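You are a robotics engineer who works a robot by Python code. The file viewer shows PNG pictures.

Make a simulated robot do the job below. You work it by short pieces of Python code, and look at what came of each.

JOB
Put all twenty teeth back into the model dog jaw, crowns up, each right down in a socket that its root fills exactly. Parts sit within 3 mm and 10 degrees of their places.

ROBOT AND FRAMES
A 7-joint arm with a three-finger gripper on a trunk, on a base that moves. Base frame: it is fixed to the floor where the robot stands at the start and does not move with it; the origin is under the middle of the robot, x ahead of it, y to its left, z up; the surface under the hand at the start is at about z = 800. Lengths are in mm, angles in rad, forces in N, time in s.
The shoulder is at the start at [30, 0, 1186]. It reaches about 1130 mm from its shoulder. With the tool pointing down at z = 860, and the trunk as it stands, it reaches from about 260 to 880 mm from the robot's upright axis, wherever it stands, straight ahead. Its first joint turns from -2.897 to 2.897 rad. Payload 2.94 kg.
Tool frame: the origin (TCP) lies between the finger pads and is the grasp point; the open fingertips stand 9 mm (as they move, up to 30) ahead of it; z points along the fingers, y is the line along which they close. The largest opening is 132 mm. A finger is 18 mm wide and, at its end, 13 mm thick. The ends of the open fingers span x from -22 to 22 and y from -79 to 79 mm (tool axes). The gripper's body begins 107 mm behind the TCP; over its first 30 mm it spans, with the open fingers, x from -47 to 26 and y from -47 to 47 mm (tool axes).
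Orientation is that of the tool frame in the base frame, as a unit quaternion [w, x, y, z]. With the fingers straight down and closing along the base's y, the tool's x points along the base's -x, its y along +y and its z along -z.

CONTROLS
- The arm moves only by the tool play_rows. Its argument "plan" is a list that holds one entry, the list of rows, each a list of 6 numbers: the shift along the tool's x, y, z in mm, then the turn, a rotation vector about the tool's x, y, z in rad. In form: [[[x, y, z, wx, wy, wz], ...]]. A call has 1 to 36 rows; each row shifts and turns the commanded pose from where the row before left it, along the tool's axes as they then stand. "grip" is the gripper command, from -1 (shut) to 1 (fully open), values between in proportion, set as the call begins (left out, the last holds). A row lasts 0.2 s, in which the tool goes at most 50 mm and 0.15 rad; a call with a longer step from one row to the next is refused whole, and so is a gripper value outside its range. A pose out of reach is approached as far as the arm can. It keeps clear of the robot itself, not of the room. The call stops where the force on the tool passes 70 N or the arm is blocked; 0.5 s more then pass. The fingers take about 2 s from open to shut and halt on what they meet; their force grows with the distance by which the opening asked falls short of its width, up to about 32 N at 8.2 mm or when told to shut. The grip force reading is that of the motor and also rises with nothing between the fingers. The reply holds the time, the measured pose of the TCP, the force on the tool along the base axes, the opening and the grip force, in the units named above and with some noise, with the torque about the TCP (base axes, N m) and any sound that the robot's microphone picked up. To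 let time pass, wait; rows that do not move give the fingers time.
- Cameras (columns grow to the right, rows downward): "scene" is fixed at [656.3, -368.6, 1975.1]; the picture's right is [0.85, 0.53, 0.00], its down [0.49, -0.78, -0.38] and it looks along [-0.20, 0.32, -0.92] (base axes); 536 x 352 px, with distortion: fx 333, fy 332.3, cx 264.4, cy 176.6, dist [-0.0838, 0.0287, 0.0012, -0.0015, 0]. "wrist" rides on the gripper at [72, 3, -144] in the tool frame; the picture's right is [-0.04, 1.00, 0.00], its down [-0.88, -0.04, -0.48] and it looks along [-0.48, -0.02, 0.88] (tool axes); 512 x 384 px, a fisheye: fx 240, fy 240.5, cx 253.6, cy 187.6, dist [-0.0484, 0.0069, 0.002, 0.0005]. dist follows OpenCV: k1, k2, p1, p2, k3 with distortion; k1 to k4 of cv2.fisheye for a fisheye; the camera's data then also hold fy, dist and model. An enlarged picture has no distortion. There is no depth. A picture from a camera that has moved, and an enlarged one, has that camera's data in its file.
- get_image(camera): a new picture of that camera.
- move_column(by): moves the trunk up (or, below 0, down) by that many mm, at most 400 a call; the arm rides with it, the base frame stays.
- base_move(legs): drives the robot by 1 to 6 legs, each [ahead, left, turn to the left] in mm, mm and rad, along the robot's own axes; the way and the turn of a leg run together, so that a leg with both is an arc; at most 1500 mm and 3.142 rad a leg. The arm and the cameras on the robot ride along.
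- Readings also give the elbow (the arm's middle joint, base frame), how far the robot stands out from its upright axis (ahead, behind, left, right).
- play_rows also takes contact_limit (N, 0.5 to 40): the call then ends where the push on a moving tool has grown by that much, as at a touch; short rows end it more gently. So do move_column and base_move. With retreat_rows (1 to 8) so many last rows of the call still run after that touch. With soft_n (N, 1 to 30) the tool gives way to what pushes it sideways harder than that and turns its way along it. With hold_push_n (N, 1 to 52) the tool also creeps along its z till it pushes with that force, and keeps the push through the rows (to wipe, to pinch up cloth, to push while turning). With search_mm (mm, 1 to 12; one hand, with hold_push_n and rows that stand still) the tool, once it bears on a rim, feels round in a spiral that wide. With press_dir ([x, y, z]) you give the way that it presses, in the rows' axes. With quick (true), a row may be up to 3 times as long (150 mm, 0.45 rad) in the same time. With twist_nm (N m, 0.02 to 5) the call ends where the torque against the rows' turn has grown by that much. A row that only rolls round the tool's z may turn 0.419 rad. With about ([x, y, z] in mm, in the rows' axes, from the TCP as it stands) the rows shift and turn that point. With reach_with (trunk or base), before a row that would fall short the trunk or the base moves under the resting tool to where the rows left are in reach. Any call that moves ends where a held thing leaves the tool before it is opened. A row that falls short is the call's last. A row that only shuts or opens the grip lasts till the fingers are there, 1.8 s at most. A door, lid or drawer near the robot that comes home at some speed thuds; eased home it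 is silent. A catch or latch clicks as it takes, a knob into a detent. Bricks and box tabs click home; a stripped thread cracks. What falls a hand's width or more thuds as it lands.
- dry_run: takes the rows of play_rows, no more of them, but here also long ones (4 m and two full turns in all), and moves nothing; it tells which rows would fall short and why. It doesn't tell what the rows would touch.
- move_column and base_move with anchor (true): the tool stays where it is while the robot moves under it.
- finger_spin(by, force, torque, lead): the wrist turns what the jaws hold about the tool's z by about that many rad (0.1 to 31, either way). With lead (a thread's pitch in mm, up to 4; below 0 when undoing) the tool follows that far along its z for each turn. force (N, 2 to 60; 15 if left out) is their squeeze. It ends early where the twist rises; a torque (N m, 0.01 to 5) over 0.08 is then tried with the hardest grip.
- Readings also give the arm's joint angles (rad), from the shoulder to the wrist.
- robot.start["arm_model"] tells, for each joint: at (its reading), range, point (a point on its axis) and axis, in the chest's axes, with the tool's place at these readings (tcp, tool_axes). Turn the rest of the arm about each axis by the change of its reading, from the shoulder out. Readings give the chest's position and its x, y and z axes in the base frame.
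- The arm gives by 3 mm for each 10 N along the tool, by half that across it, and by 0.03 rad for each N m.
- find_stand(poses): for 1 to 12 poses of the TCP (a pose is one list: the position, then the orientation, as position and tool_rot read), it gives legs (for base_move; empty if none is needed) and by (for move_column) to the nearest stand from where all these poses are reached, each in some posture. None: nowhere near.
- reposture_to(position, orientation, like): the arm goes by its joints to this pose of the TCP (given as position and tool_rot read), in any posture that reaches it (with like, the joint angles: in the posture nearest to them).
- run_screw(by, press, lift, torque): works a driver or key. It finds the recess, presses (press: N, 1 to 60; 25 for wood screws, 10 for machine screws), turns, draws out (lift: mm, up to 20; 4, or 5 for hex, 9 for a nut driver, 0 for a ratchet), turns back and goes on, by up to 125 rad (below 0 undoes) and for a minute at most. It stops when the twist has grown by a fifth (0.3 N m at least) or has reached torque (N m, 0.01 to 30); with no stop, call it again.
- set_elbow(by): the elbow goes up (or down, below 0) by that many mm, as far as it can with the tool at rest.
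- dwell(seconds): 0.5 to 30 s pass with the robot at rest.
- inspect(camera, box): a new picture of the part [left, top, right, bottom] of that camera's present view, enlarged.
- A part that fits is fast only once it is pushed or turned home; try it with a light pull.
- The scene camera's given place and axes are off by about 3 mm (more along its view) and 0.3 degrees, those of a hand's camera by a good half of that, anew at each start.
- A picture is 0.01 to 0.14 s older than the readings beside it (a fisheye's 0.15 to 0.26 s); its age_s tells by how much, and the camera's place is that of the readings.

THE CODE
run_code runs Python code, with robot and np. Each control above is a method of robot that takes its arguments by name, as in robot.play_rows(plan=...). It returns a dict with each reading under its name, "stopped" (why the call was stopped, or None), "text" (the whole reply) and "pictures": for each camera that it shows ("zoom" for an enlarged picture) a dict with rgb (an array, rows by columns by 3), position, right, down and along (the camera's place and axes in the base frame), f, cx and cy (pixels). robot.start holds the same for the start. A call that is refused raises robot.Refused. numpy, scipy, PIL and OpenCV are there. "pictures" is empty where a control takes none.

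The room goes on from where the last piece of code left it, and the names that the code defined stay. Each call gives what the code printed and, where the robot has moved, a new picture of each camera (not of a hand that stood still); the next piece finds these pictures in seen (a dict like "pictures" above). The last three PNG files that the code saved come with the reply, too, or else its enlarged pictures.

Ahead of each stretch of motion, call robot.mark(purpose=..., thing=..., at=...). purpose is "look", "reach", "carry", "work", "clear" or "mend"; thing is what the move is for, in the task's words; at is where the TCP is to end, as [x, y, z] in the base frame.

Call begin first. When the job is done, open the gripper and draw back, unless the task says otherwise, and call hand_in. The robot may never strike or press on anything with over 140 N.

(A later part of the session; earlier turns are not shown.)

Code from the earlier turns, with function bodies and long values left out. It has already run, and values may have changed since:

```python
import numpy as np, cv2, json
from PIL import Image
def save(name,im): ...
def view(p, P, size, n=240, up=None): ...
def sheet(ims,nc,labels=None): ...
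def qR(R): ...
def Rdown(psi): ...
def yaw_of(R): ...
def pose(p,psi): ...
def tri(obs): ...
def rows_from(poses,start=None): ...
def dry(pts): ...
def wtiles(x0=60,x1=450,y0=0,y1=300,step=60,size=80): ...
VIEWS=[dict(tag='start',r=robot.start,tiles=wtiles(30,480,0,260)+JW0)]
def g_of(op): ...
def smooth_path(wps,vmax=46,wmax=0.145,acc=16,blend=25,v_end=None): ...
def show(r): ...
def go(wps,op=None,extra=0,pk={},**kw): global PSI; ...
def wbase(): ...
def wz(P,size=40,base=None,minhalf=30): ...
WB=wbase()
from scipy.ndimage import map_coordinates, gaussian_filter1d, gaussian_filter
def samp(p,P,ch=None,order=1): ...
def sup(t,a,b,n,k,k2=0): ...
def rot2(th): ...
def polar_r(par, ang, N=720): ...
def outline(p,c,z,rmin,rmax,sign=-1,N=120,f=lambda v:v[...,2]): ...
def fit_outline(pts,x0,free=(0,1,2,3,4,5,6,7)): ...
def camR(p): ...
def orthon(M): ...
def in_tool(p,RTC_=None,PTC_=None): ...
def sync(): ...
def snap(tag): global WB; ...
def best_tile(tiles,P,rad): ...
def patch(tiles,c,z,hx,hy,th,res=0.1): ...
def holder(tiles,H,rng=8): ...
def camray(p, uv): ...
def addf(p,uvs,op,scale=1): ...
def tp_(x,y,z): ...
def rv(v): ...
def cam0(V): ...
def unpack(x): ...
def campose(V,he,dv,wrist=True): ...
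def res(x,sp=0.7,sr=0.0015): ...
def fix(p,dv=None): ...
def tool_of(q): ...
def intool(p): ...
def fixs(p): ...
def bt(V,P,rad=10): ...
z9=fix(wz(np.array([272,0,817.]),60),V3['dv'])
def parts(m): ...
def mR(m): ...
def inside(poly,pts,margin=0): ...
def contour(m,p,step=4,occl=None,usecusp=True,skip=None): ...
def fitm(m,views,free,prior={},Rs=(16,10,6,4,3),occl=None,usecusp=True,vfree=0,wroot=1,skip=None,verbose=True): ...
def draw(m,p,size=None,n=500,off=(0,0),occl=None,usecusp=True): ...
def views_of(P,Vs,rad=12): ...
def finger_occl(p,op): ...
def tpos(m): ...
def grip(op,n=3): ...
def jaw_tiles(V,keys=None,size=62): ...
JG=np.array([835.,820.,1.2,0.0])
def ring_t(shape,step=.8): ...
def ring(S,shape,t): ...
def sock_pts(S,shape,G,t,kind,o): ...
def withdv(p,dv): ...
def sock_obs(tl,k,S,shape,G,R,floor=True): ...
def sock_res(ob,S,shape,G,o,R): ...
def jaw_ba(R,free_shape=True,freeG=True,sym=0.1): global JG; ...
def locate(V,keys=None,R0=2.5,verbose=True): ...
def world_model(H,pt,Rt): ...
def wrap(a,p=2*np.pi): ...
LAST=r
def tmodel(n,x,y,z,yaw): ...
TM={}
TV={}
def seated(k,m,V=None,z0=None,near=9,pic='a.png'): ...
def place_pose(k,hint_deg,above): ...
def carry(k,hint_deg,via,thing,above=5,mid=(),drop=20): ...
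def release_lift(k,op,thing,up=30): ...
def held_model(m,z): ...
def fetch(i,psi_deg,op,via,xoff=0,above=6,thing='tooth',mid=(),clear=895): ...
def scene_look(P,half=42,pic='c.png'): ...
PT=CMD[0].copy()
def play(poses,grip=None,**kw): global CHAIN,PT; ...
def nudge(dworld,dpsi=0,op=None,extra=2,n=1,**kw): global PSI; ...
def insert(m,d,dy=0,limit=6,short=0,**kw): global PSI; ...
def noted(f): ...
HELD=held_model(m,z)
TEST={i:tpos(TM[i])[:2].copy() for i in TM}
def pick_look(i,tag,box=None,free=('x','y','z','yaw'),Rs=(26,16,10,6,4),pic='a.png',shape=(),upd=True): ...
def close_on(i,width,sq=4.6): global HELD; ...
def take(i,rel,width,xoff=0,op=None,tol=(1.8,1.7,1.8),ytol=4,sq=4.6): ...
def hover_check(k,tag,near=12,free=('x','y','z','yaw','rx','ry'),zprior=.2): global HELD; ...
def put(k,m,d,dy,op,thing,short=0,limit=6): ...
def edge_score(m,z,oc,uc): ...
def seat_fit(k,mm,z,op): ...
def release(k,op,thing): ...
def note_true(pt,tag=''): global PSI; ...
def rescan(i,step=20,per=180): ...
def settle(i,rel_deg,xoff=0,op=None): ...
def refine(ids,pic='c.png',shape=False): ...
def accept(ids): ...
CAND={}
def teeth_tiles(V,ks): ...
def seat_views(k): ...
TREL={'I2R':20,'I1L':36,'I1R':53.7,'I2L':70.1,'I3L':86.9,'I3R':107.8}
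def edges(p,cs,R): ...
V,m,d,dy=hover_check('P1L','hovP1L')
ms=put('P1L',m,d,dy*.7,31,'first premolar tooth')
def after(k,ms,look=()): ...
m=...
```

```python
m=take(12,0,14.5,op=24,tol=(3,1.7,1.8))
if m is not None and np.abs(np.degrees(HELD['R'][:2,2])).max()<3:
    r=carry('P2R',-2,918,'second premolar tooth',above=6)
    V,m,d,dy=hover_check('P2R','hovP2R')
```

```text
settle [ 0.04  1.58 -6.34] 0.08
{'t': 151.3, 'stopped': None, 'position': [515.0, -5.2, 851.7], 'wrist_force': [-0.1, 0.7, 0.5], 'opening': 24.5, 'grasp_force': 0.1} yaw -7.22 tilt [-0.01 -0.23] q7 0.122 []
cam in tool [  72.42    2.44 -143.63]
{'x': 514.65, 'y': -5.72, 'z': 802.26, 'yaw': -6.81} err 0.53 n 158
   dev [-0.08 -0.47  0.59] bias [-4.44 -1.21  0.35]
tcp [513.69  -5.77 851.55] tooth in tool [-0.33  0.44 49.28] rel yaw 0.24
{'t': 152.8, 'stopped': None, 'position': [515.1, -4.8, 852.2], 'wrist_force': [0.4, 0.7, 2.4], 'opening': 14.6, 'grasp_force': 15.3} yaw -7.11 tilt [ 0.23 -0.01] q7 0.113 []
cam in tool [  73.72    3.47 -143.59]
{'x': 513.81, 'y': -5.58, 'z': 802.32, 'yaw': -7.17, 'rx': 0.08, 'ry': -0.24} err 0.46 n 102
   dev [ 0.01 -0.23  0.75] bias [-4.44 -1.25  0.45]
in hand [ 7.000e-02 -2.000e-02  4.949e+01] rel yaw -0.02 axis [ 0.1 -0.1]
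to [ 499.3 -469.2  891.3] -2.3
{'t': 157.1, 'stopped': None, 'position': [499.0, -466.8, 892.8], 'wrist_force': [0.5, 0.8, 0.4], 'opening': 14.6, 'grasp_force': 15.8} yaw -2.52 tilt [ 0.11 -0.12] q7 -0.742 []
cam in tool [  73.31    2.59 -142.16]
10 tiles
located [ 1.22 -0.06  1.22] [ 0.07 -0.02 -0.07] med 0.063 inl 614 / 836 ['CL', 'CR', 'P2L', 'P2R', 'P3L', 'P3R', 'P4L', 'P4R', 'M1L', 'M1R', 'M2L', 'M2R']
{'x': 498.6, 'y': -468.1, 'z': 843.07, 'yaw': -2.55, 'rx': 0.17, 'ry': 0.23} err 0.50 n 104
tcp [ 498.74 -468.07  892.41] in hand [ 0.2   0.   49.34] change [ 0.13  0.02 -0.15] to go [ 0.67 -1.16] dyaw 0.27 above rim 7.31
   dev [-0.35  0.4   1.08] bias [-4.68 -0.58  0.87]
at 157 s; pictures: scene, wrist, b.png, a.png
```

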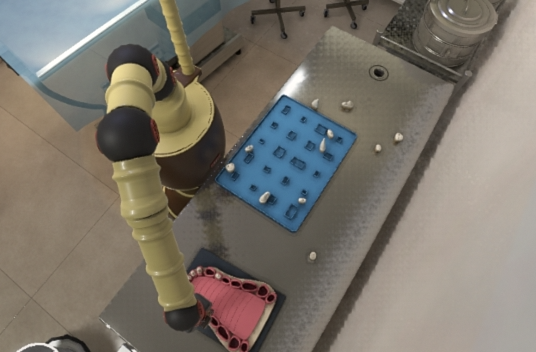

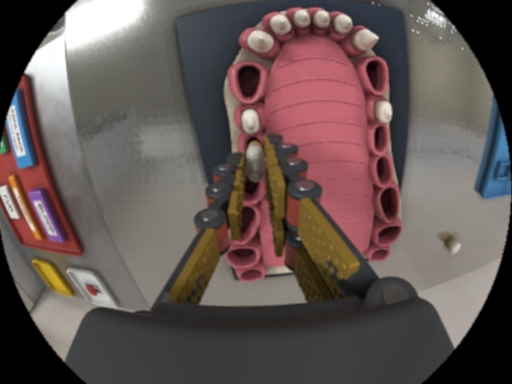

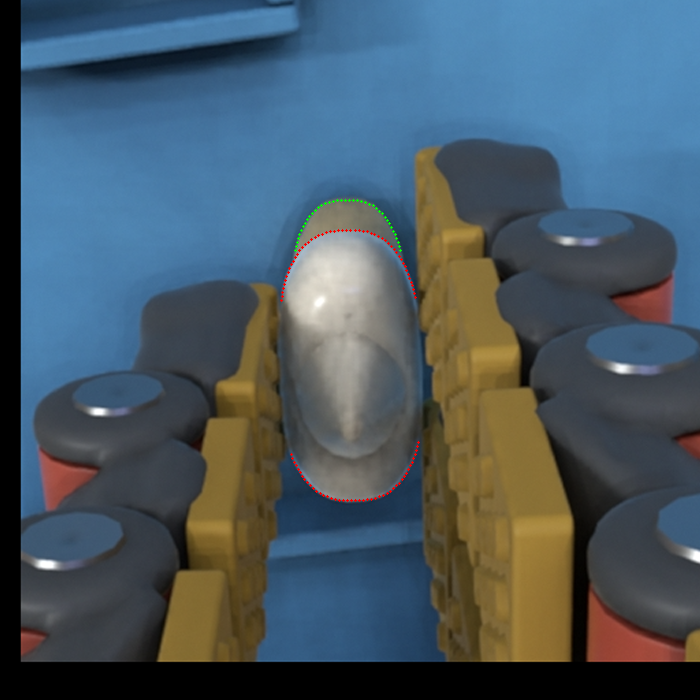

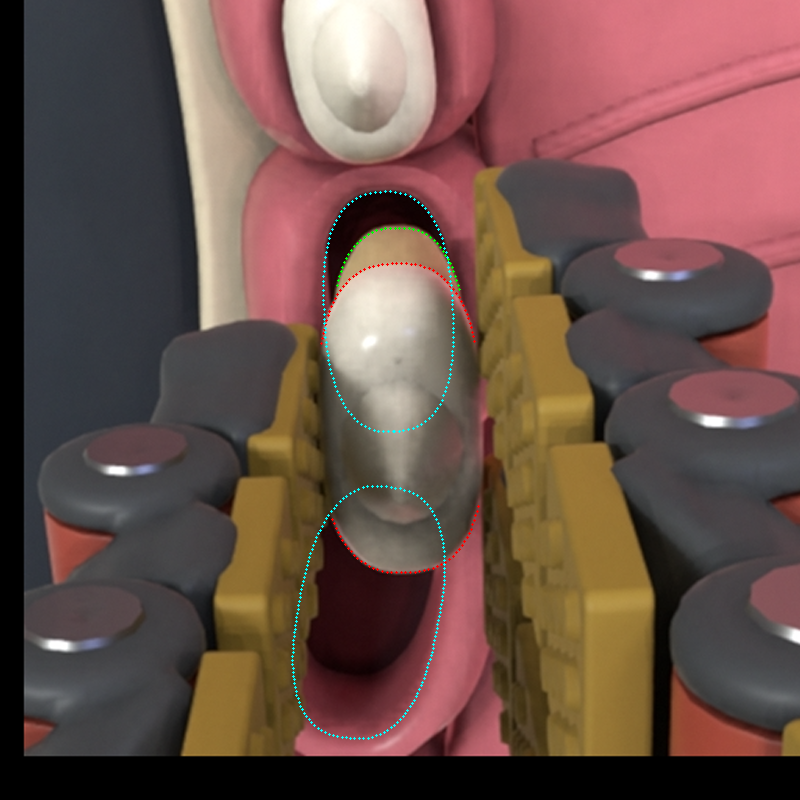

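```python
ms=put('P2R',m,d,dy*.7,31,'second premolar tooth')
if after('P2R',ms,['P1R','P1L','I3R']):
    r=fetch(14,24,31,908,xoff=2.5,thing='second premolar tooth',clear=890)
    m,pt,Rt=pick_look(14,'pre14')
```

```text
{'t': 159.5, 'stopped': None, 'position': [499.7, -469.3, 871.4], 'wrist_force': [0.7, 0.0, 2.1], 'opening': 14.6, 'grasp_force': 15.4} yaw -2.06 tilt [0. 0.] q7 -0.75 []
aim z 869.1 mean force [0.42, -0.2, 1.65]
cam in tool [  71.67    3.42 -141.8 ]
9 tiles
located [-0.4   0.58  0.35] [ 0.05  0.01 -0.05] med 0.062 inl 647 / 846 ['P3R', 'CR', 'P4R', 'P2L', 'M1R', 'CL', 'P3L', 'M2R', 'P4L', 'M1L', 'M2L']
{'x': 499.43, 'y': -469.46, 'z': 820.58} err 0.27 n 104
tcp [ 499.65 -469.43  869.88] bottom z 820.58 off [ 0.16 -0.2 ] slip [ 0.03  0.   -0.04]
   dev [0.06 0.   1.07] bias [-4.67 -0.6   1.03]
{'t': 160.7, 'stopped': None, 'position': [498.9, -468.5, 870.7], 'wrist_force': [0.6, 1.2, -0.4], 'opening': 30.9, 'grasp_force': 0.0} yaw -2.06 tilt [0. 0.] q7 -0.749 []
cam in tool [  72.35    2.9  -142.4 ]
9 tiles
located [ 1.18  1.06 -0.51] [ 0.02 -0.01 -0.05] med 0.059 inl 680 / 870 ['P3R', 'CR', 'P4R', 'P2L', 'M1R', 'CL', 'P3L', 'M2R', 'P4L', 'M1L', 'M2L']
{'x': 499.27, 'y': -469.21, 'z': 821.39, 'yaw': -2.5} err 1.24 n 159
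   dev [-0.09  0.89 -0.04] bias [-4.68 -0.51  1.05]
{'t': 165.5, 'stopped': None, 'position': [571.0, 30.7, 854.0], 'wrist_force': [1.0, -0.5, -0.4], 'opening': 30.9, 'grasp_force': 0.1} yaw 23.90 tilt [ 0.02 -0.11] q7 -0.361 []
cam in tool [  70.89    2.78 -143.48]
{'x': 565.85, 'y': 28.72, 'z': 802.12, 'yaw': 23.93} err 0.31 n 157
   dev [ 2.69  1.44 -2.46] bias [-4.08 -0.98  0.28]
tcp [572.38  30.97 853.89] tooth in tool [ 6.06  0.81 51.78] rel yaw -0.07
at 165 s; pictures: scene, wrist, c.png, a.png
```

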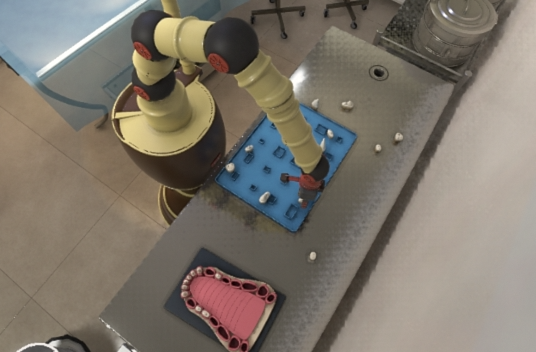

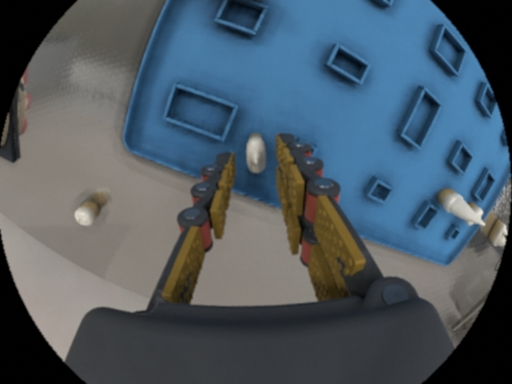

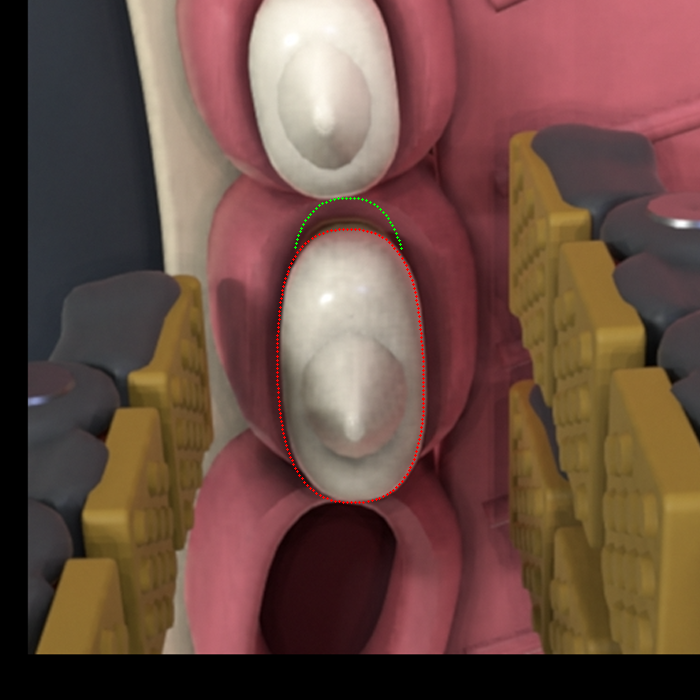

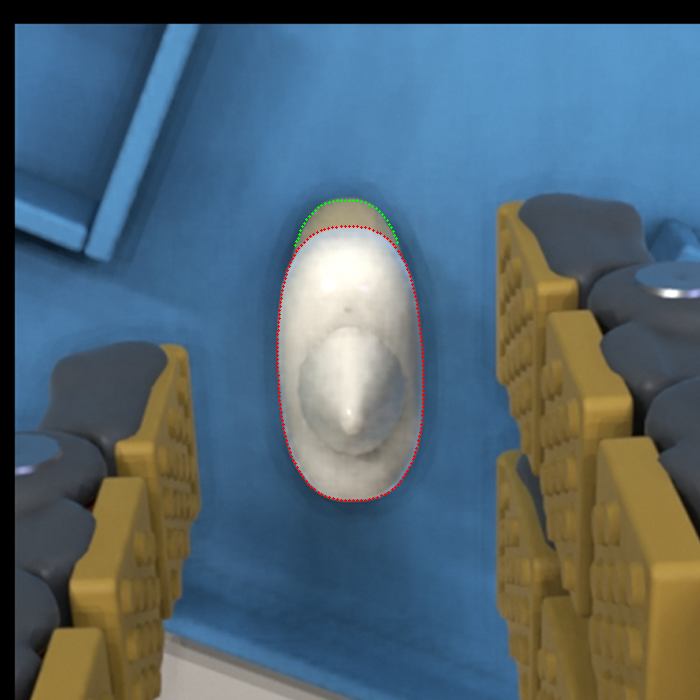

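```python
def enh(p,P,size,n=600):
    im=view(p,np.array(P,float),size,n,up=[1,0,0])['rgb'].astype(np.float32)
    g=im.mean(2); hp=g-gaussian_filter(g,14); return np.clip(128+7*gaussian_filter(hp,1.5),0,255)[...,None].repeat(3,2)
z=fix(wz(tpos(TM[14])+[0,0,26],30))
ims=[enh(z,tpos(TM[14])+[0,0,26],34),enh(TV[12][1],tpos(TM[12])+[0,0,26],34),enh(TV[14][1],tpos(TM[14])+[0,0,26],34),enh(TV[12][2],tpos(TM[12])+[0,0,26],34),enh(TV[6][1],tpos(TM[6])+[0,0,26],40),enh(TV[16][1],tpos(TM[16])+[0,0,26],36)]
save('a.png',sheet([i.astype(np.uint8) for i in ims],3))
```

```text
Traceback (most recent call last):
  File "code75", line 6, in <module>
    ims=[enh(z,tpos(TM[14])+[0,0,26],34),enh(TV[12][1],tpos(TM[12])+[0,0,26],34),enh(TV[14][1],tpos(TM[14])+[0,0,26],34),enh(TV[12][2],tpos(TM[12])+[0,0,26],34),enh(TV[6][1],tpos(TM[6])+[0,0,26],40),enh(TV[16][1],tpos(TM[16])+[0,0,26],36)]
                                                                                                                             ~~~~~~^^^
IndexError: list index out of range
at 165 s; pictures: 871_zoom.png
```

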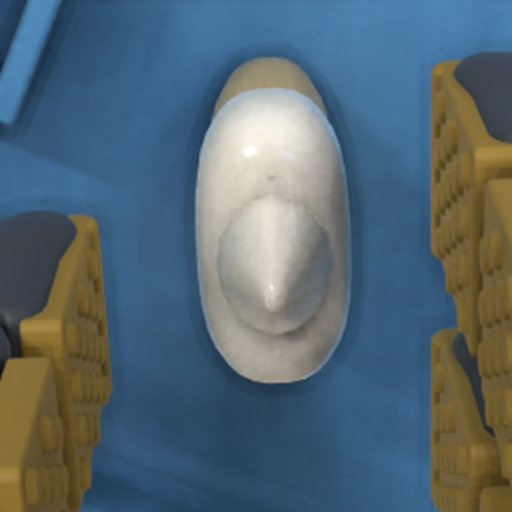

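```python
m=take(14,0,14.5,xoff=2.8,op=24,tol=(2.2,1.7,1.8))
if m is not None and np.abs(np.degrees(HELD['R'][:2,2])).max()<3:
    r=carry('P2L',8,912,'second premolar tooth',above=6,drop=14)
    V,m,d,dy=hover_check('P2L','hovP2L')
```

```text
settle [-3.3  -0.63 -2.78] -0.07
{'t': 166.4, 'stopped': None, 'position': [569.2, 31.2, 851.4], 'wrist_force': [0.0, -0.2, -0.3], 'opening': 23.5, 'grasp_force': 0.1} yaw 23.90 tilt [ 0.02 -0.11] q7 -0.361 []
cam in tool [  71.8     1.98 -143.87]
{'x': 566.56, 'y': 29.82, 'z': 802.2, 'yaw': 23.95} err 0.34 n 158
   dev [ 1.53  0.19 -0.66] bias [-3.88 -0.97  0.19]
tcp [569.6   29.88 851.47] tooth in tool [ 2.98  0.79 49.27] rel yaw -0.01
{'t': 167.8, 'stopped': None, 'position': [569.3, 31.6, 851.7], 'wrist_force': [-0.6, -0.4, -0.8], 'opening': 14.6, 'grasp_force': 13.8} yaw 23.90 tilt [ 0.02 -0.11] q7 -0.358 []
cam in tool [  71.57    1.99 -144.07]
{'x': 566.58, 'y': 28.88, 'z': 802.26, 'yaw': 23.76, 'rx': 0.53, 'ry': 0.27} err 0.44 n 104
   dev [ 1.38  0.37 -0.43] bias [-3.69 -0.94  0.13]
in hand [ 3.16  0.2  49.39] rel yaw -0.20 axis [ 0.1 -0.7]
to [ 496.5 -349.3  891.2] 8.1
{'t': 171.6, 'stopped': None, 'position': [493.6, -346.8, 893.0], 'wrist_force': [-0.6, 0.2, 0.7], 'opening': 14.6, 'grasp_force': 13.7} yaw 8.15 tilt [-0.12  0.11] q7 -0.792 []
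cam in tool [  72.92    3.03 -145.06]
9 tiles
located [-0.36 -1.22 -1.87] [ 0.07  0.02 -0.03] med 0.072 inl 535 / 733 ['CL', 'CR', 'P2L', 'P3L', 'P3R', 'P4L', 'P4R', 'M1L', 'M1R', 'M2L', 'M2R']
{'x': 489.29, 'y': -348.79, 'z': 843.35, 'yaw': 8.16, 'rx': 0.94, 'ry': 0.49} err 0.52 n 105
tcp [ 492.65 -348.74  892.6 ] in hand [ 3.32  0.22 49.25] change [ 0.16  0.02 -0.13] to go [ 4.07 -0.73] dyaw -0.28 above rim 7.59
   dev [-2.2   0.21  0.47] bias [-4.74 -0.45  0.91]
at 172 s; pictures: scene, wrist, b.png, a.png
```

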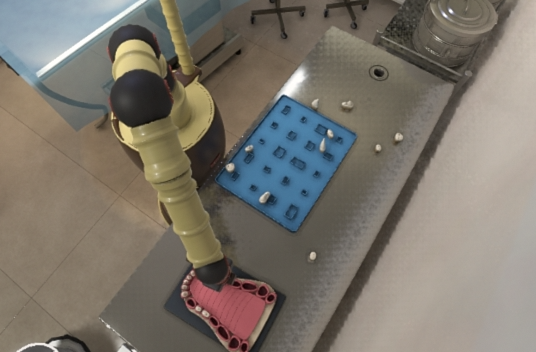

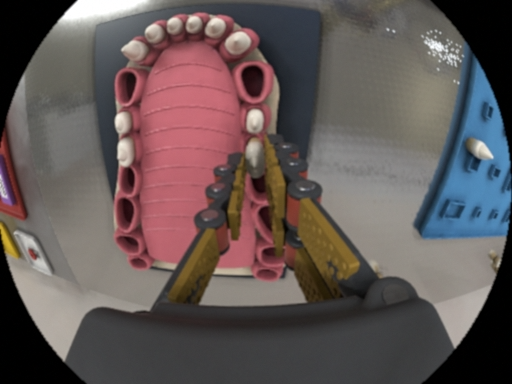

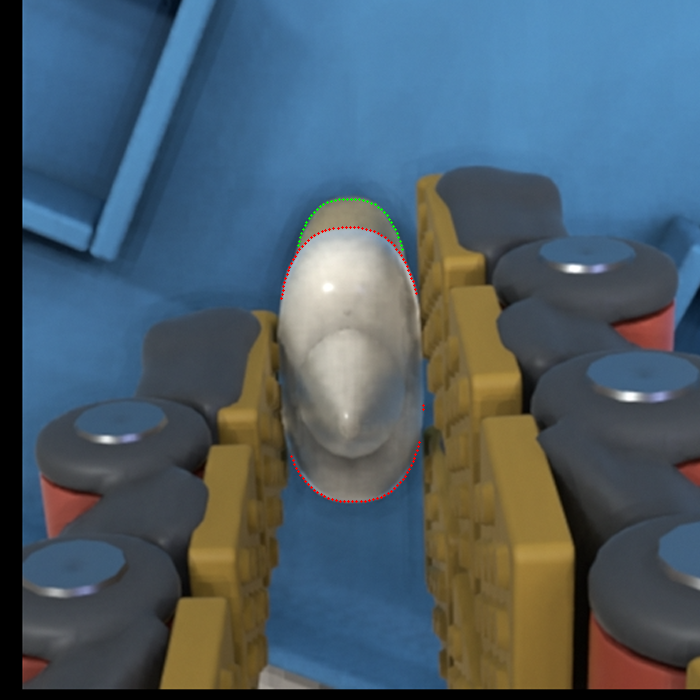

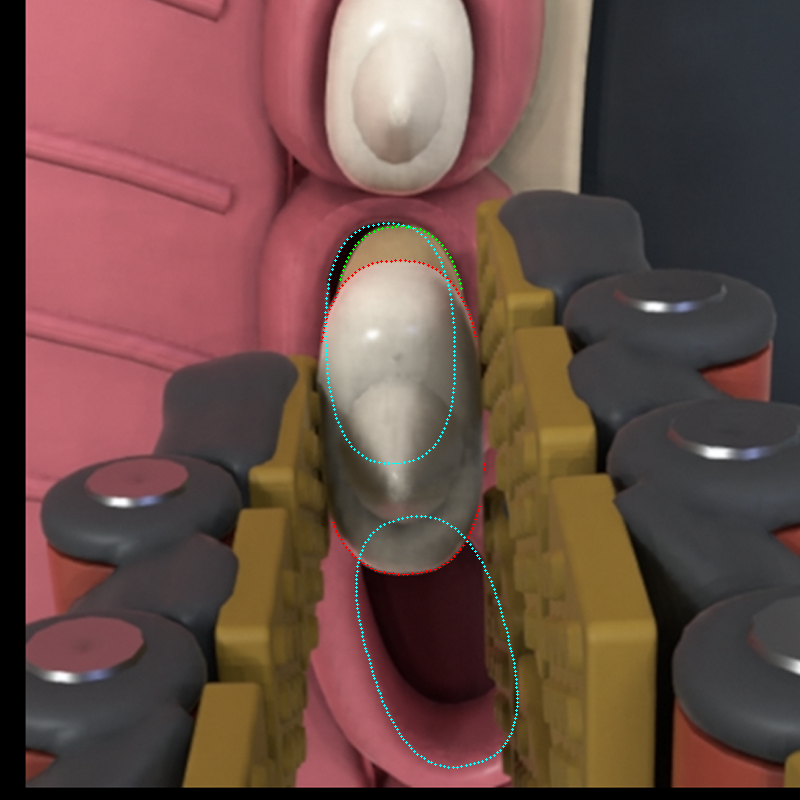

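```python
r=nudge(np.r_[d,JG[0]+2.5-m['z']],dy*.7,n=2)
V,m,d,dy=hover_check('P2L','hovP2Lb')
if np.linalg.norm(d)<2.2:
    ms=put('P2L',m,d,dy*.7,33,'second premolar tooth')
```

```text
{'t': 172.5, 'stopped': None, 'position': [496.5, -346.4, 888.3], 'wrist_force': [-0.4, 0.2, 0.8], 'opening': 14.6, 'grasp_force': 13.7} yaw 7.68 tilt [ 0.01 -0.11] q7 -0.777 []
cam in tool [  71.14    1.33 -144.39]
9 tiles
located [-0.58  1.15 -1.61] [0.07 0.03 0.02] med 0.068 inl 538 / 755 ['CL', 'CR', 'P2L', 'P3L', 'P3R', 'P4L', 'P4R', 'M1L', 'M1R', 'M2L', 'M2R']
{'x': 493.82, 'y': -348.07, 'z': 838.3, 'yaw': 7.78, 'rx': 0.69, 'ry': 0.64} err 0.41 n 104
tcp [ 497.23 -347.79  887.45] in hand [ 3.44  0.26 49.14] change [ 0.12  0.05 -0.11] to go [-0.46 -1.45] dyaw 0.10 above rim 2.54
   dev [-0.41  1.53  0.13] bias [-4.82 -0.22  0.93]
{'t': 174.7, 'stopped': None, 'position': [497.5, -349.1, 869.8], 'wrist_force': [-1.3, 0.6, 2.8], 'opening': 14.6, 'grasp_force': 13.6} yaw 7.68 tilt [-0.11 -0.12] q7 -0.775 []
aim z 868.9 mean force [-1.93, 0.76, 3.49]
cam in tool [  71.88    3.23 -145.05]
8 tiles
located [-0.5   0.77 -1.51] [ 0.04 -0.03 -0.03] med 0.067 inl 547 / 734 ['P3L', 'CL', 'P4L', 'M1L', 'CR', 'P3R', 'M2L', 'P4R', 'M1R', 'M2R']
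{'x': 493.84, 'y': -349.34, 'z': 820.6} err 0.30 n 103
tcp [ 497.35 -349.05  869.71] bottom z 820.60 off [0.47 0.18] slip [ 0.01  0.01 -0.02]
   dev [0.35 0.76 0.74] bias [-4.78 -0.1   1.01]
{'t': 175.9, 'stopped': None, 'position': [497.1, -349.0, 868.7], 'wrist_force': [-0.5, -0.8, 0.5], 'opening': 32.8, 'grasp_force': 0.1} yaw 7.68 tilt [ 0.01 -0.11] q7 -0.775 []
cam in tool [  71.17    2.65 -144.3 ]
8 tiles
located [-0.1   0.72 -0.34] [ 0.03 -0.02 -0.08] med 0.066 inl 636 / 841 ['P3L', 'CL', 'P4L', 'M1L', 'CR', 'P3R', 'M2L', 'P4R', 'M1R', 'M2R']
{'x': 493.37, 'y': -349.51, 'z': 821.79, 'yaw': 7.87} err 0.58 n 161
   dev [ 0.67  0.57 -0.12] bias [-4.7  -0.02  1.01]
at 176 s; pictures: scene, wrist, a.png
```

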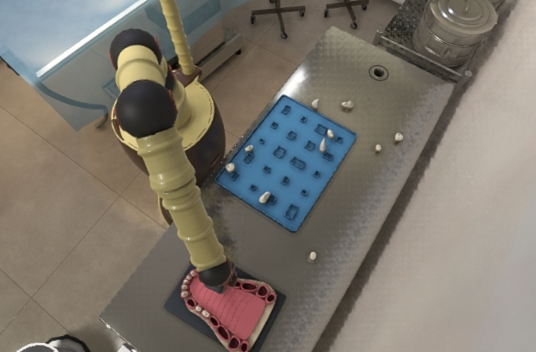

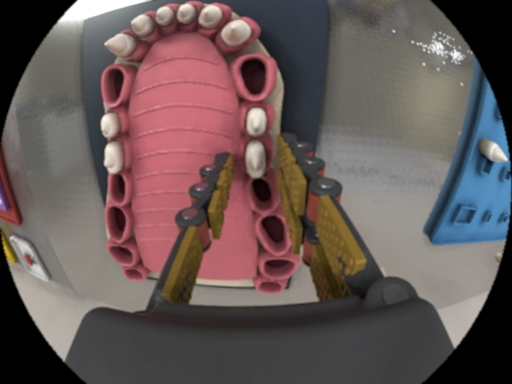

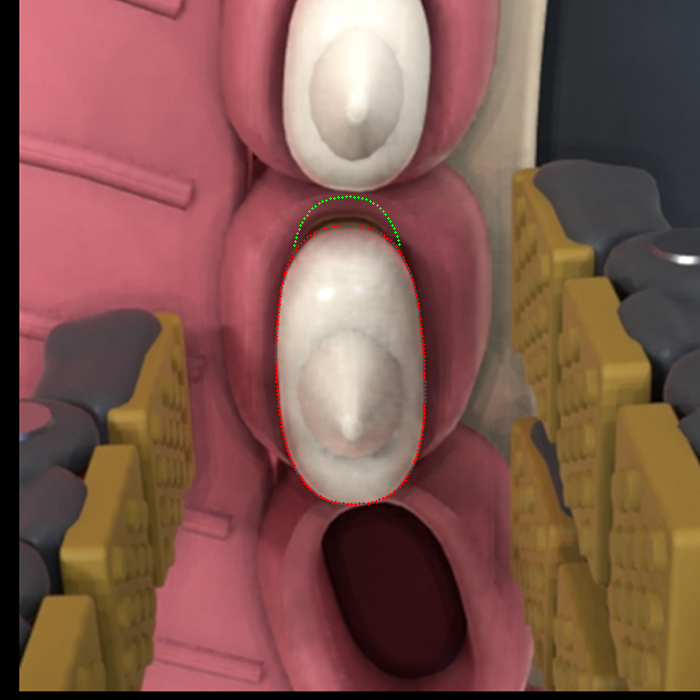

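```python
after('P2L',ms,['P1L','P2R','P1R'])
tx=dry([([287.4,105.4,905],np.radians(63)),([287.4,105.4,850],np.radians(63))])['text']; print(tx)
if 'every row' in tx:
    r=fetch(8,63,33,908,thing='third premolar tooth',clear=890)
    m,pt,Rt=pick_look(8,'pre8')
```

```text
every row is in reach
{'t': 180.3, 'stopped': None, 'position': [285.5, 104.6, 856.6], 'wrist_force': [0.5, 1.1, -1.0], 'opening': 32.8, 'grasp_force': 0.1} yaw 62.93 tilt [-0.2  -0.12] q7 -0.703 []
cam in tool [  71.97    1.51 -144.75]
{'x': 288.74, 'y': 102.97, 'z': 801.91, 'yaw': 63.25} err 0.46 n 180
   dev [-1.23  0.14  0.6 ] bias [-4.16 -0.69  0.41]
tcp [286.39 104.57 857.16] tooth in tool [-0.09 -2.5  55.24] rel yaw 0.35
at 180 s; pictures: scene, wrist, c.png, a.png
```

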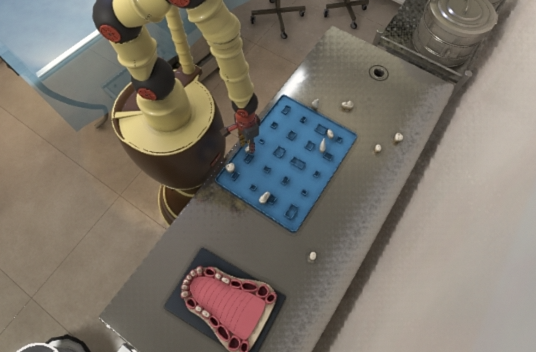

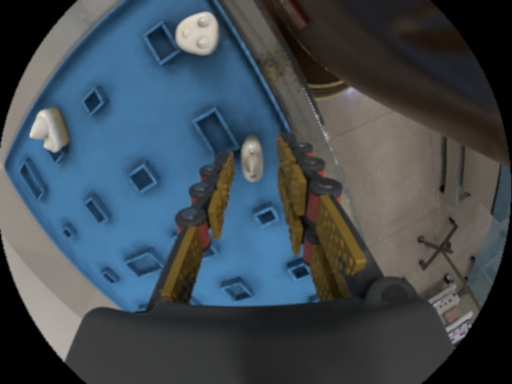

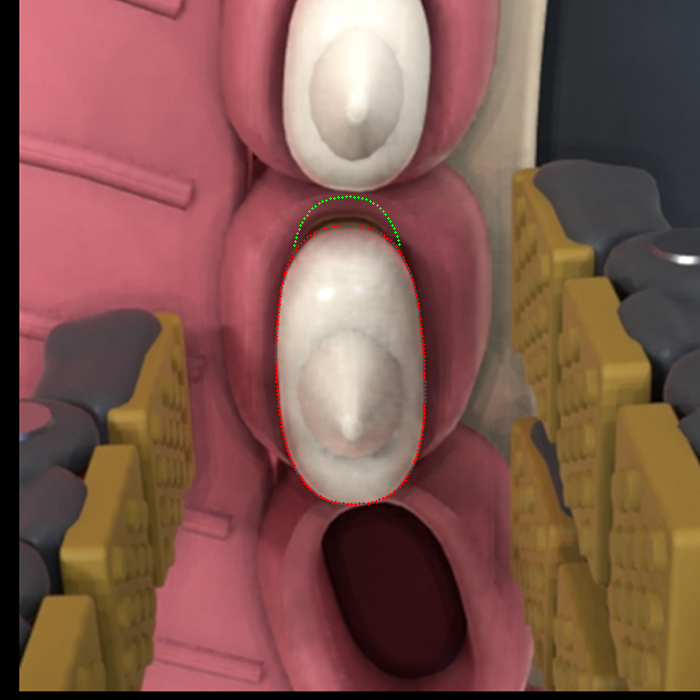

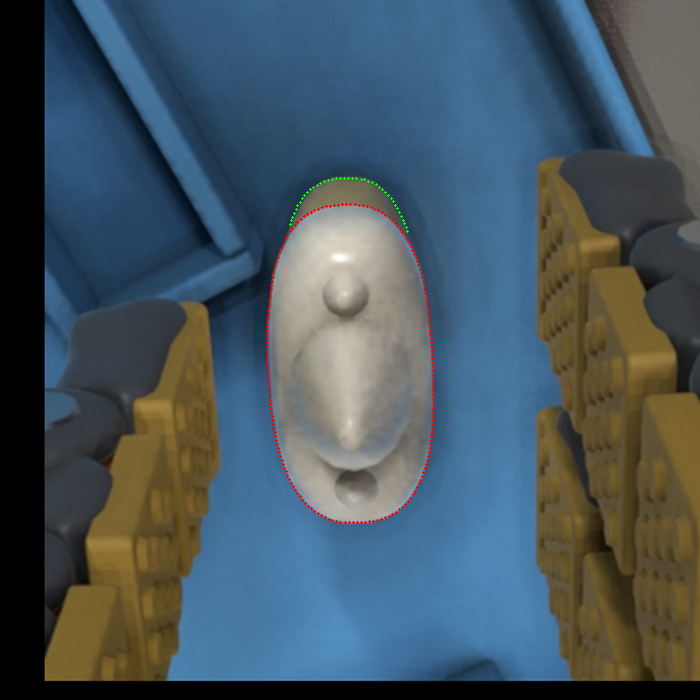

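```python
refine([9,11])
z9b=withdv(fix(wz(tpos(TM[9])+[0,0,20],50)),np.r_[PT-tool_of(fix(WB))[0],0,0,0])
m9=fitm(CAND[9],[z9b,z9],['x','y','yaw','a','b','k','k2','n','o','h3','st'],Rs=(8,5,3),usecusp=False,vfree=4)
m=take(8,0,16.9,op=26,tol=(3,1.7,1.8))
if m is not None and np.abs(np.degrees(HELD['R'][:2,2])).max()<3:
    r=carry('P3L',20,916,'third premolar tooth',above=6,drop=14)
    V,m,d,dy=hover_check('P3L','hovP3L')
```

```text
9 M1 [ 1.98 -1.89] yaw -30.3 -> -32.1 err 0.94
11 P4 [ 0.98 -2.06] yaw 82.8 -> 82.3 err 0.67
{'x': 272.66, 'y': -1.79, 'yaw': -31.84, 'a': 13.95, 'b': 14.64, 'k': -0.249, 'k2': 0.006, 'n': 2.63, 'o': 0.96, 'h3': 12.09, 'st': 0.9} err 0.63 n 452
settle [ 2.08 -1.12 -6.24] 0.35
{'t': 181.6, 'stopped': None, 'position': [287.7, 104.7, 850.3], 'wrist_force': [-1.1, 0.4, 0.0], 'opening': 25.7, 'grasp_force': 0.2} yaw 63.34 tilt [-0.23 -0.28] q7 -0.705 []
cam in tool [  72.13    2.37 -143.36]
{'x': 288.33, 'y': 105.89, 'z': 801.8, 'yaw': 63.2} err 0.46 n 185
   dev [-0.51 -0.38 -0.47] bias [-4.28 -0.73  0.36]
tcp [288.4  102.96 850.12] tooth in tool [-1.71  0.56 48.31] rel yaw -0.20
{'t': 182.8, 'stopped': None, 'position': [286.2, 104.3, 852.4], 'wrist_force': [0.7, 0.3, -0.2], 'opening': 16.8, 'grasp_force': 13.6} yaw 63.44 tilt [ 0.06 -0.1 ] q7 -0.714 []
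cam in tool [  71.34    2.85 -141.43]
{'x': 289.16, 'y': 104.97, 'z': 801.85, 'yaw': 63.28, 'rx': -0.04, 'ry': -0.29} err 0.51 n 121
   dev [-0.74 -0.04  0.11] bias [-4.38 -0.74  0.37]
in hand [-2.   -0.13 48.87] rel yaw -0.01 axis [0.1 0.2]
to [ 525.2 -341.5  890.6] 19.9
{'t': 187.2, 'stopped': None, 'position': [527.1, -340.1, 889.0], 'wrist_force': [-0.7, -0.2, 0.3], 'opening': 16.8, 'grasp_force': 14.0} yaw 19.92 tilt [-0.13  0.09] q7 -0.951 []
cam in tool [  72.63    3.38 -143.77]
9 tiles
located [ 0.2  -0.73 -0.14] [ 0.08  0.02 -0.02] med 0.066 inl 548 / 773 ['CL', 'CR', 'P3L', 'P3R', 'P4L', 'P4R', 'M1L', 'M1R', 'M2L', 'M2R']
{'x': 528.64, 'y': -340.99, 'z': 840.25, 'yaw': 19.79, 'rx': -0.19, 'ry': 0.27} err 0.52 n 120
tcp [ 526.96 -341.6   888.96] in hand [-1.86 -0.17 48.71] change [ 0.14 -0.04 -0.16] to go [-1.5  0.1] dyaw 0.06 above rim 4.48
   dev [ 1.57 -0.72 -1.93] bias [-4.55 -0.18  0.67]
at 187 s; pictures: scene, wrist, c.png, b.png, a.png
```

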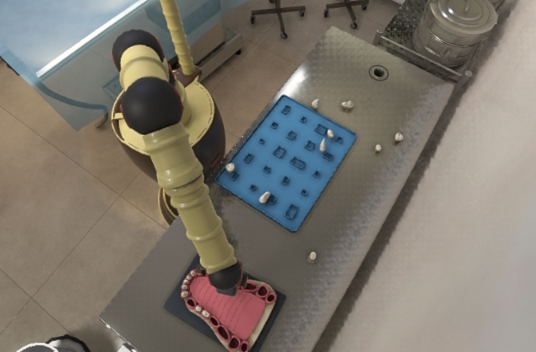

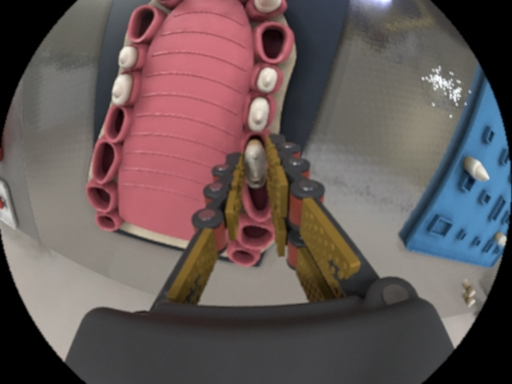

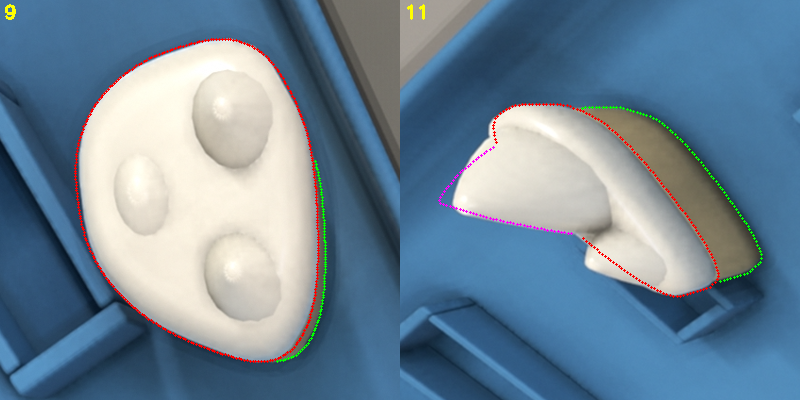

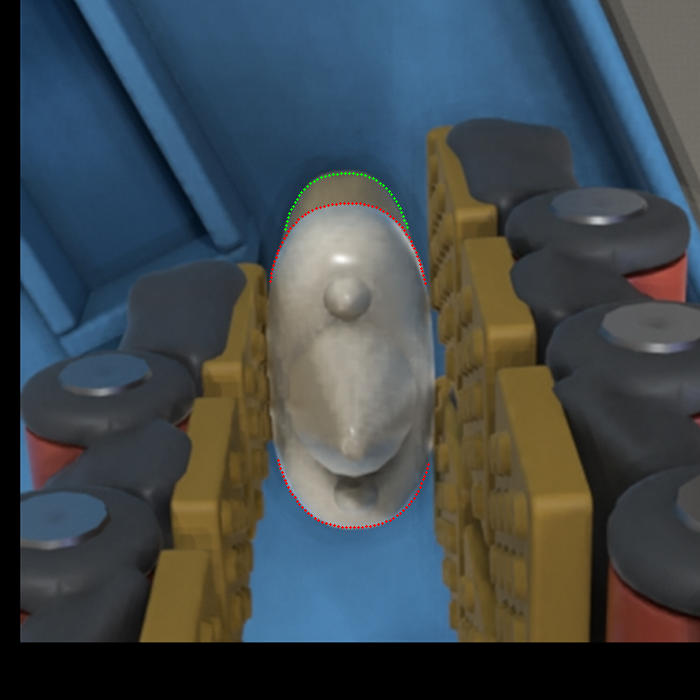

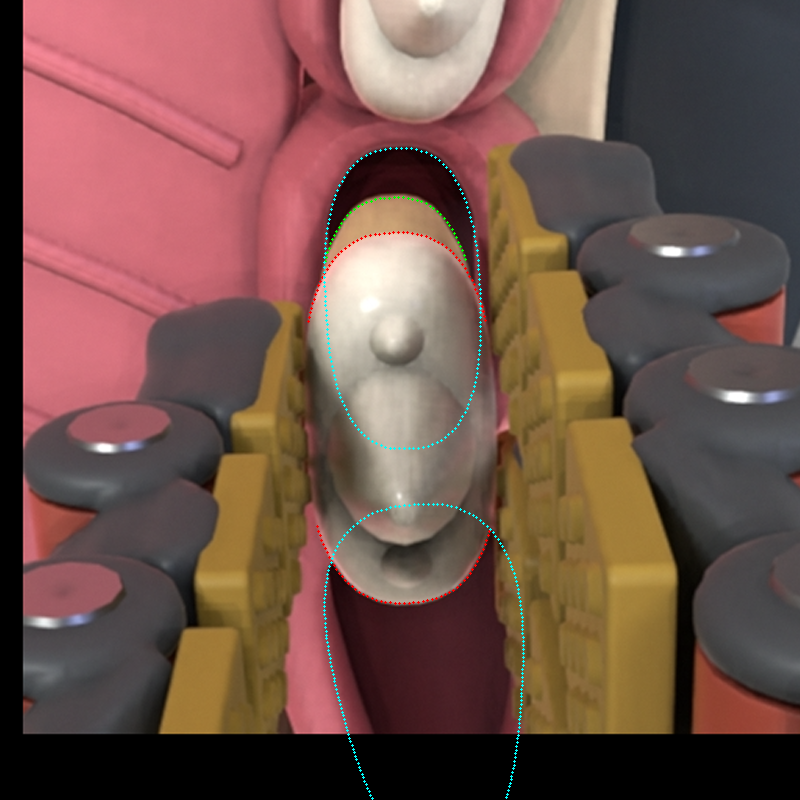

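```python
ms=put('P3L',m,d,dy*.7,33,'third premolar tooth')
if after('P3L',ms,['P2L','P2R','P1R']):
    TM[6]['yaw']-=np.pi
    r=fetch(6,-36.4,33,926,thing='third premolar tooth',clear=893)
    m,pt,Rt=pick_look(6,'pre6')
```

```text
{'t': 189.5, 'stopped': None, 'position': [524.9, -340.3, 870.0], 'wrist_force': [1.0, -0.8, 1.4], 'opening': 16.8, 'grasp_force': 13.6} yaw 19.92 tilt [0. 0.] q7 -0.955 []
aim z 868.5 mean force [1.45, -0.88, -0.18]
cam in tool [  72.97    2.94 -142.9 ]
8 tiles
located [0.82 0.02 0.28] [ 0.    0.01 -0.02] med 0.064 inl 571 / 761 ['P4L', 'M1L', 'CL', 'M2L', 'P3R', 'P4R', 'CR', 'M1R', 'M2R']
{'x': 527.01, 'y': -340.74, 'z': 820.82} err 0.29 n 120
tcp [ 525.2  -341.32  869.54] bottom z 820.82 off [-0.13  0.15] slip [-0.   -0.02  0.02]
   dev [ 0.36 -0.13  0.15] bias [-4.46 -0.2   0.69]
{'t': 190.7, 'stopped': None, 'position': [524.8, -340.9, 868.1], 'wrist_force': [0.7, 0.3, 1.6], 'opening': 33.3, 'grasp_force': 0.0} yaw 19.92 tilt [-0.13  0.09] q7 -0.955 []
cam in tool [  70.59    4.03 -144.48]
8 tiles
located [-1.32 -0.13 -0.42] [ 0.03  0.01 -0.06] med 0.061 inl 594 / 775 ['P4L', 'M1L', 'CL', 'M2L', 'P3R', 'P4R', 'CR', 'M1R', 'M2R']
{'x': 527.12, 'y': -340.84, 'z': 821.02, 'yaw': 19.55} err 1.26 n 186
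   dev [ 0.1   0.76 -0.74] bias [-4.44 -0.08  0.59]
{'t': 195.9, 'stopped': None, 'position': [525.9, 334.4, 853.9], 'wrist_force': [0.3, 0.3, 0.2], 'opening': 33.3, 'grasp_force': 0.0} yaw -36.47 tilt [ 0.22 -0.07] q7 1.23 []
cam in tool [  72.54    2.99 -143.87]
{'x': 524.34, 'y': 332.26, 'z': 801.9, 'yaw': -36.39} err 0.50 n 183
   dev [ 0.73  2.54 -2.79] bias [-4.12 -0.18 -0.14]
tcp [525.22 334.17 853.91] tooth in tool [-0.34 -2.11 52.01] rel yaw -0.05
at 196 s; pictures: scene, wrist, c.png, a.png
```

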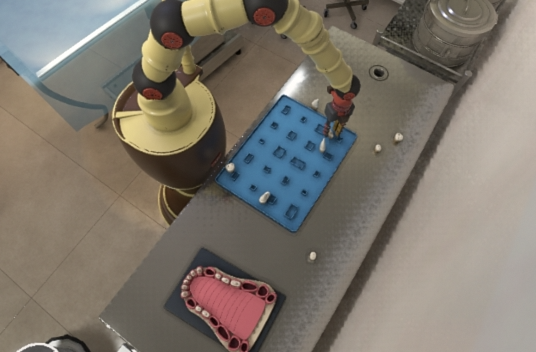

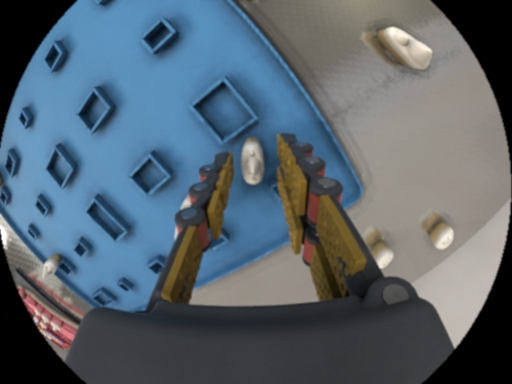

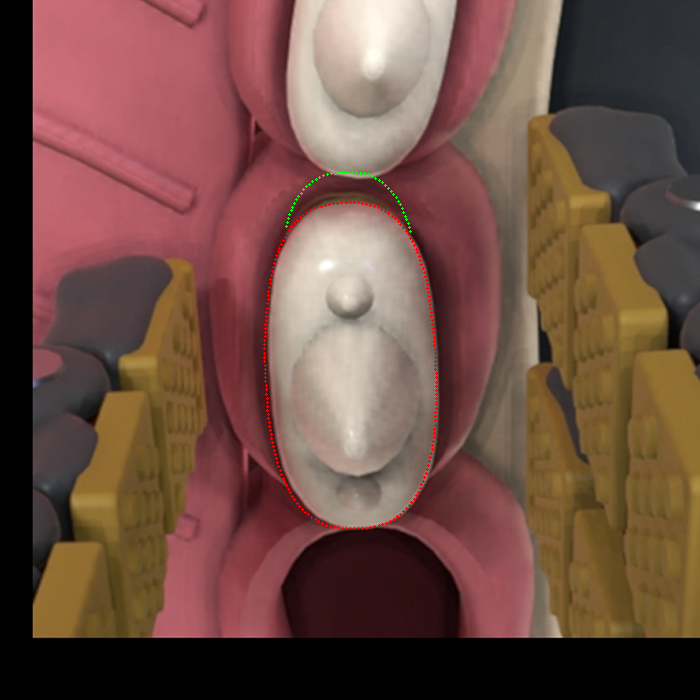

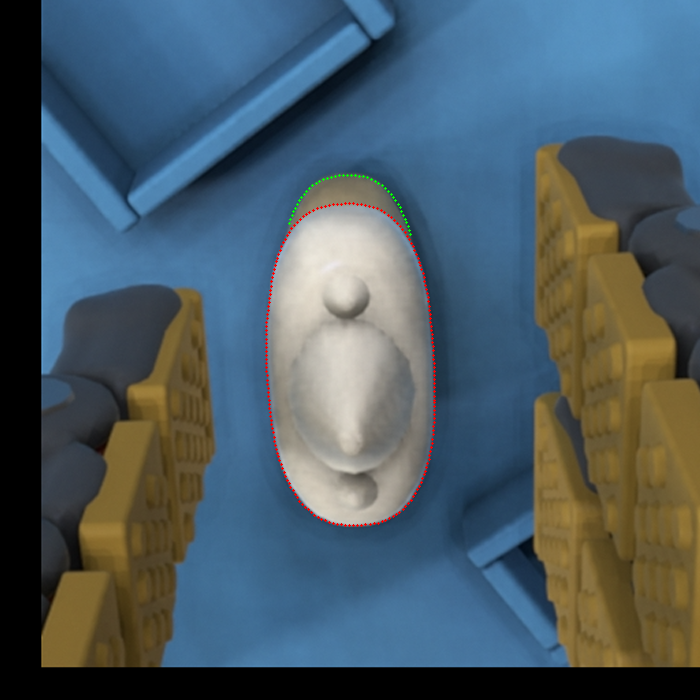

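```python
refine([4,18,19])
m=take(6,0,16.9,op=26,tol=(3,1.7,1.8))
if m is not None and np.abs(np.degrees(HELD['R'][:2,2])).max()<3:
    r=carry('P3R',-14,940,'third premolar tooth',above=6,drop=14)
    V,m,d,dy=hover_check('P3R','hovP3R')
```

```text
4 P4 [-0.28 -0.85] yaw 208.1 -> 207.9 err 0.59
18 M2 [-0.49  0.89] yaw 32.3 -> 40.3 err 0.94
19 M1 [-1.3  0.3] yaw 14.0 -> 14.7 err 0.71
settle [-0.9  -1.95 -3.01] -0.05
{'t': 196.8, 'stopped': None, 'position': [525.5, 331.8, 850.8], 'wrist_force': [0.5, 0.0, -0.2], 'opening': 26.2, 'grasp_force': 0.0} yaw -36.36 tilt [-0.07 -0.22] q7 1.23 []
cam in tool [  72.42    2.76 -142.9 ]
{'x': 524.22, 'y': 332.15, 'z': 801.91, 'yaw': -36.36} err 0.38 n 186
   dev [ 0.77  0.27 -1.54] bias [-3.97 -0.09 -0.38]
tcp [524.91 331.45 850.37] tooth in tool [ 0.95  0.43 48.46] rel yaw 0.02
{'t': 198.0, 'stopped': None, 'position': [524.8, 333.7, 849.7], 'wrist_force': [0.1, 0.0, 0.9], 'opening': 16.8, 'grasp_force': 15.3} yaw -36.47 tilt [-0.14 -0.44] q7 1.232 []
cam in tool [  71.28    1.78 -145.2 ]
{'x': 524.38, 'y': 332.06, 'z': 801.96, 'yaw': -36.77, 'rx': 0.22, 'ry': -0.21} err 0.46 n 119
   dev [ 0.57  0.54 -1.34] bias [-3.88 -0.   -0.58]
in hand [ 0.5   0.16 48.41] rel yaw -0.34 axis [ 0.  -0.5]
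to [ 534.2 -474.8  890.2] -14.0
{'t': 203.8, 'stopped': None, 'position': [532.5, -474.7, 893.7], 'wrist_force': [0.2, -0.1, -1.2], 'opening': 16.8, 'grasp_force': 15.4} yaw -14.36 tilt [ 0.11 -0.01] q7 -0.511 []
cam in tool [  71.74    3.17 -144.64]
8 tiles
located [ 0.79 -1.22 -0.85] [ 0.05 -0.04  0.01] med 0.064 inl 445 / 620 ['CL', 'CR', 'P3R', 'P4L', 'P4R', 'M1L', 'M1R', 'M2L', 'M2R']
{'x': 532.54, 'y': -476.19, 'z': 845.33, 'yaw': -14.59, 'rx': 0.85, 'ry': 0.18} err 0.49 n 119
tcp [ 533.05 -476.55  893.63] in hand [ 0.57  0.2  48.3 ] change [ 0.07  0.04 -0.12] to go [1.19 1.67] dyaw 0.24 above rim 9.56
   dev [-0.41 -1.42  1.75] bias [-4.35 -0.1   0.51]
at 204 s; pictures: scene, wrist, c.png, b.png, a.png
```

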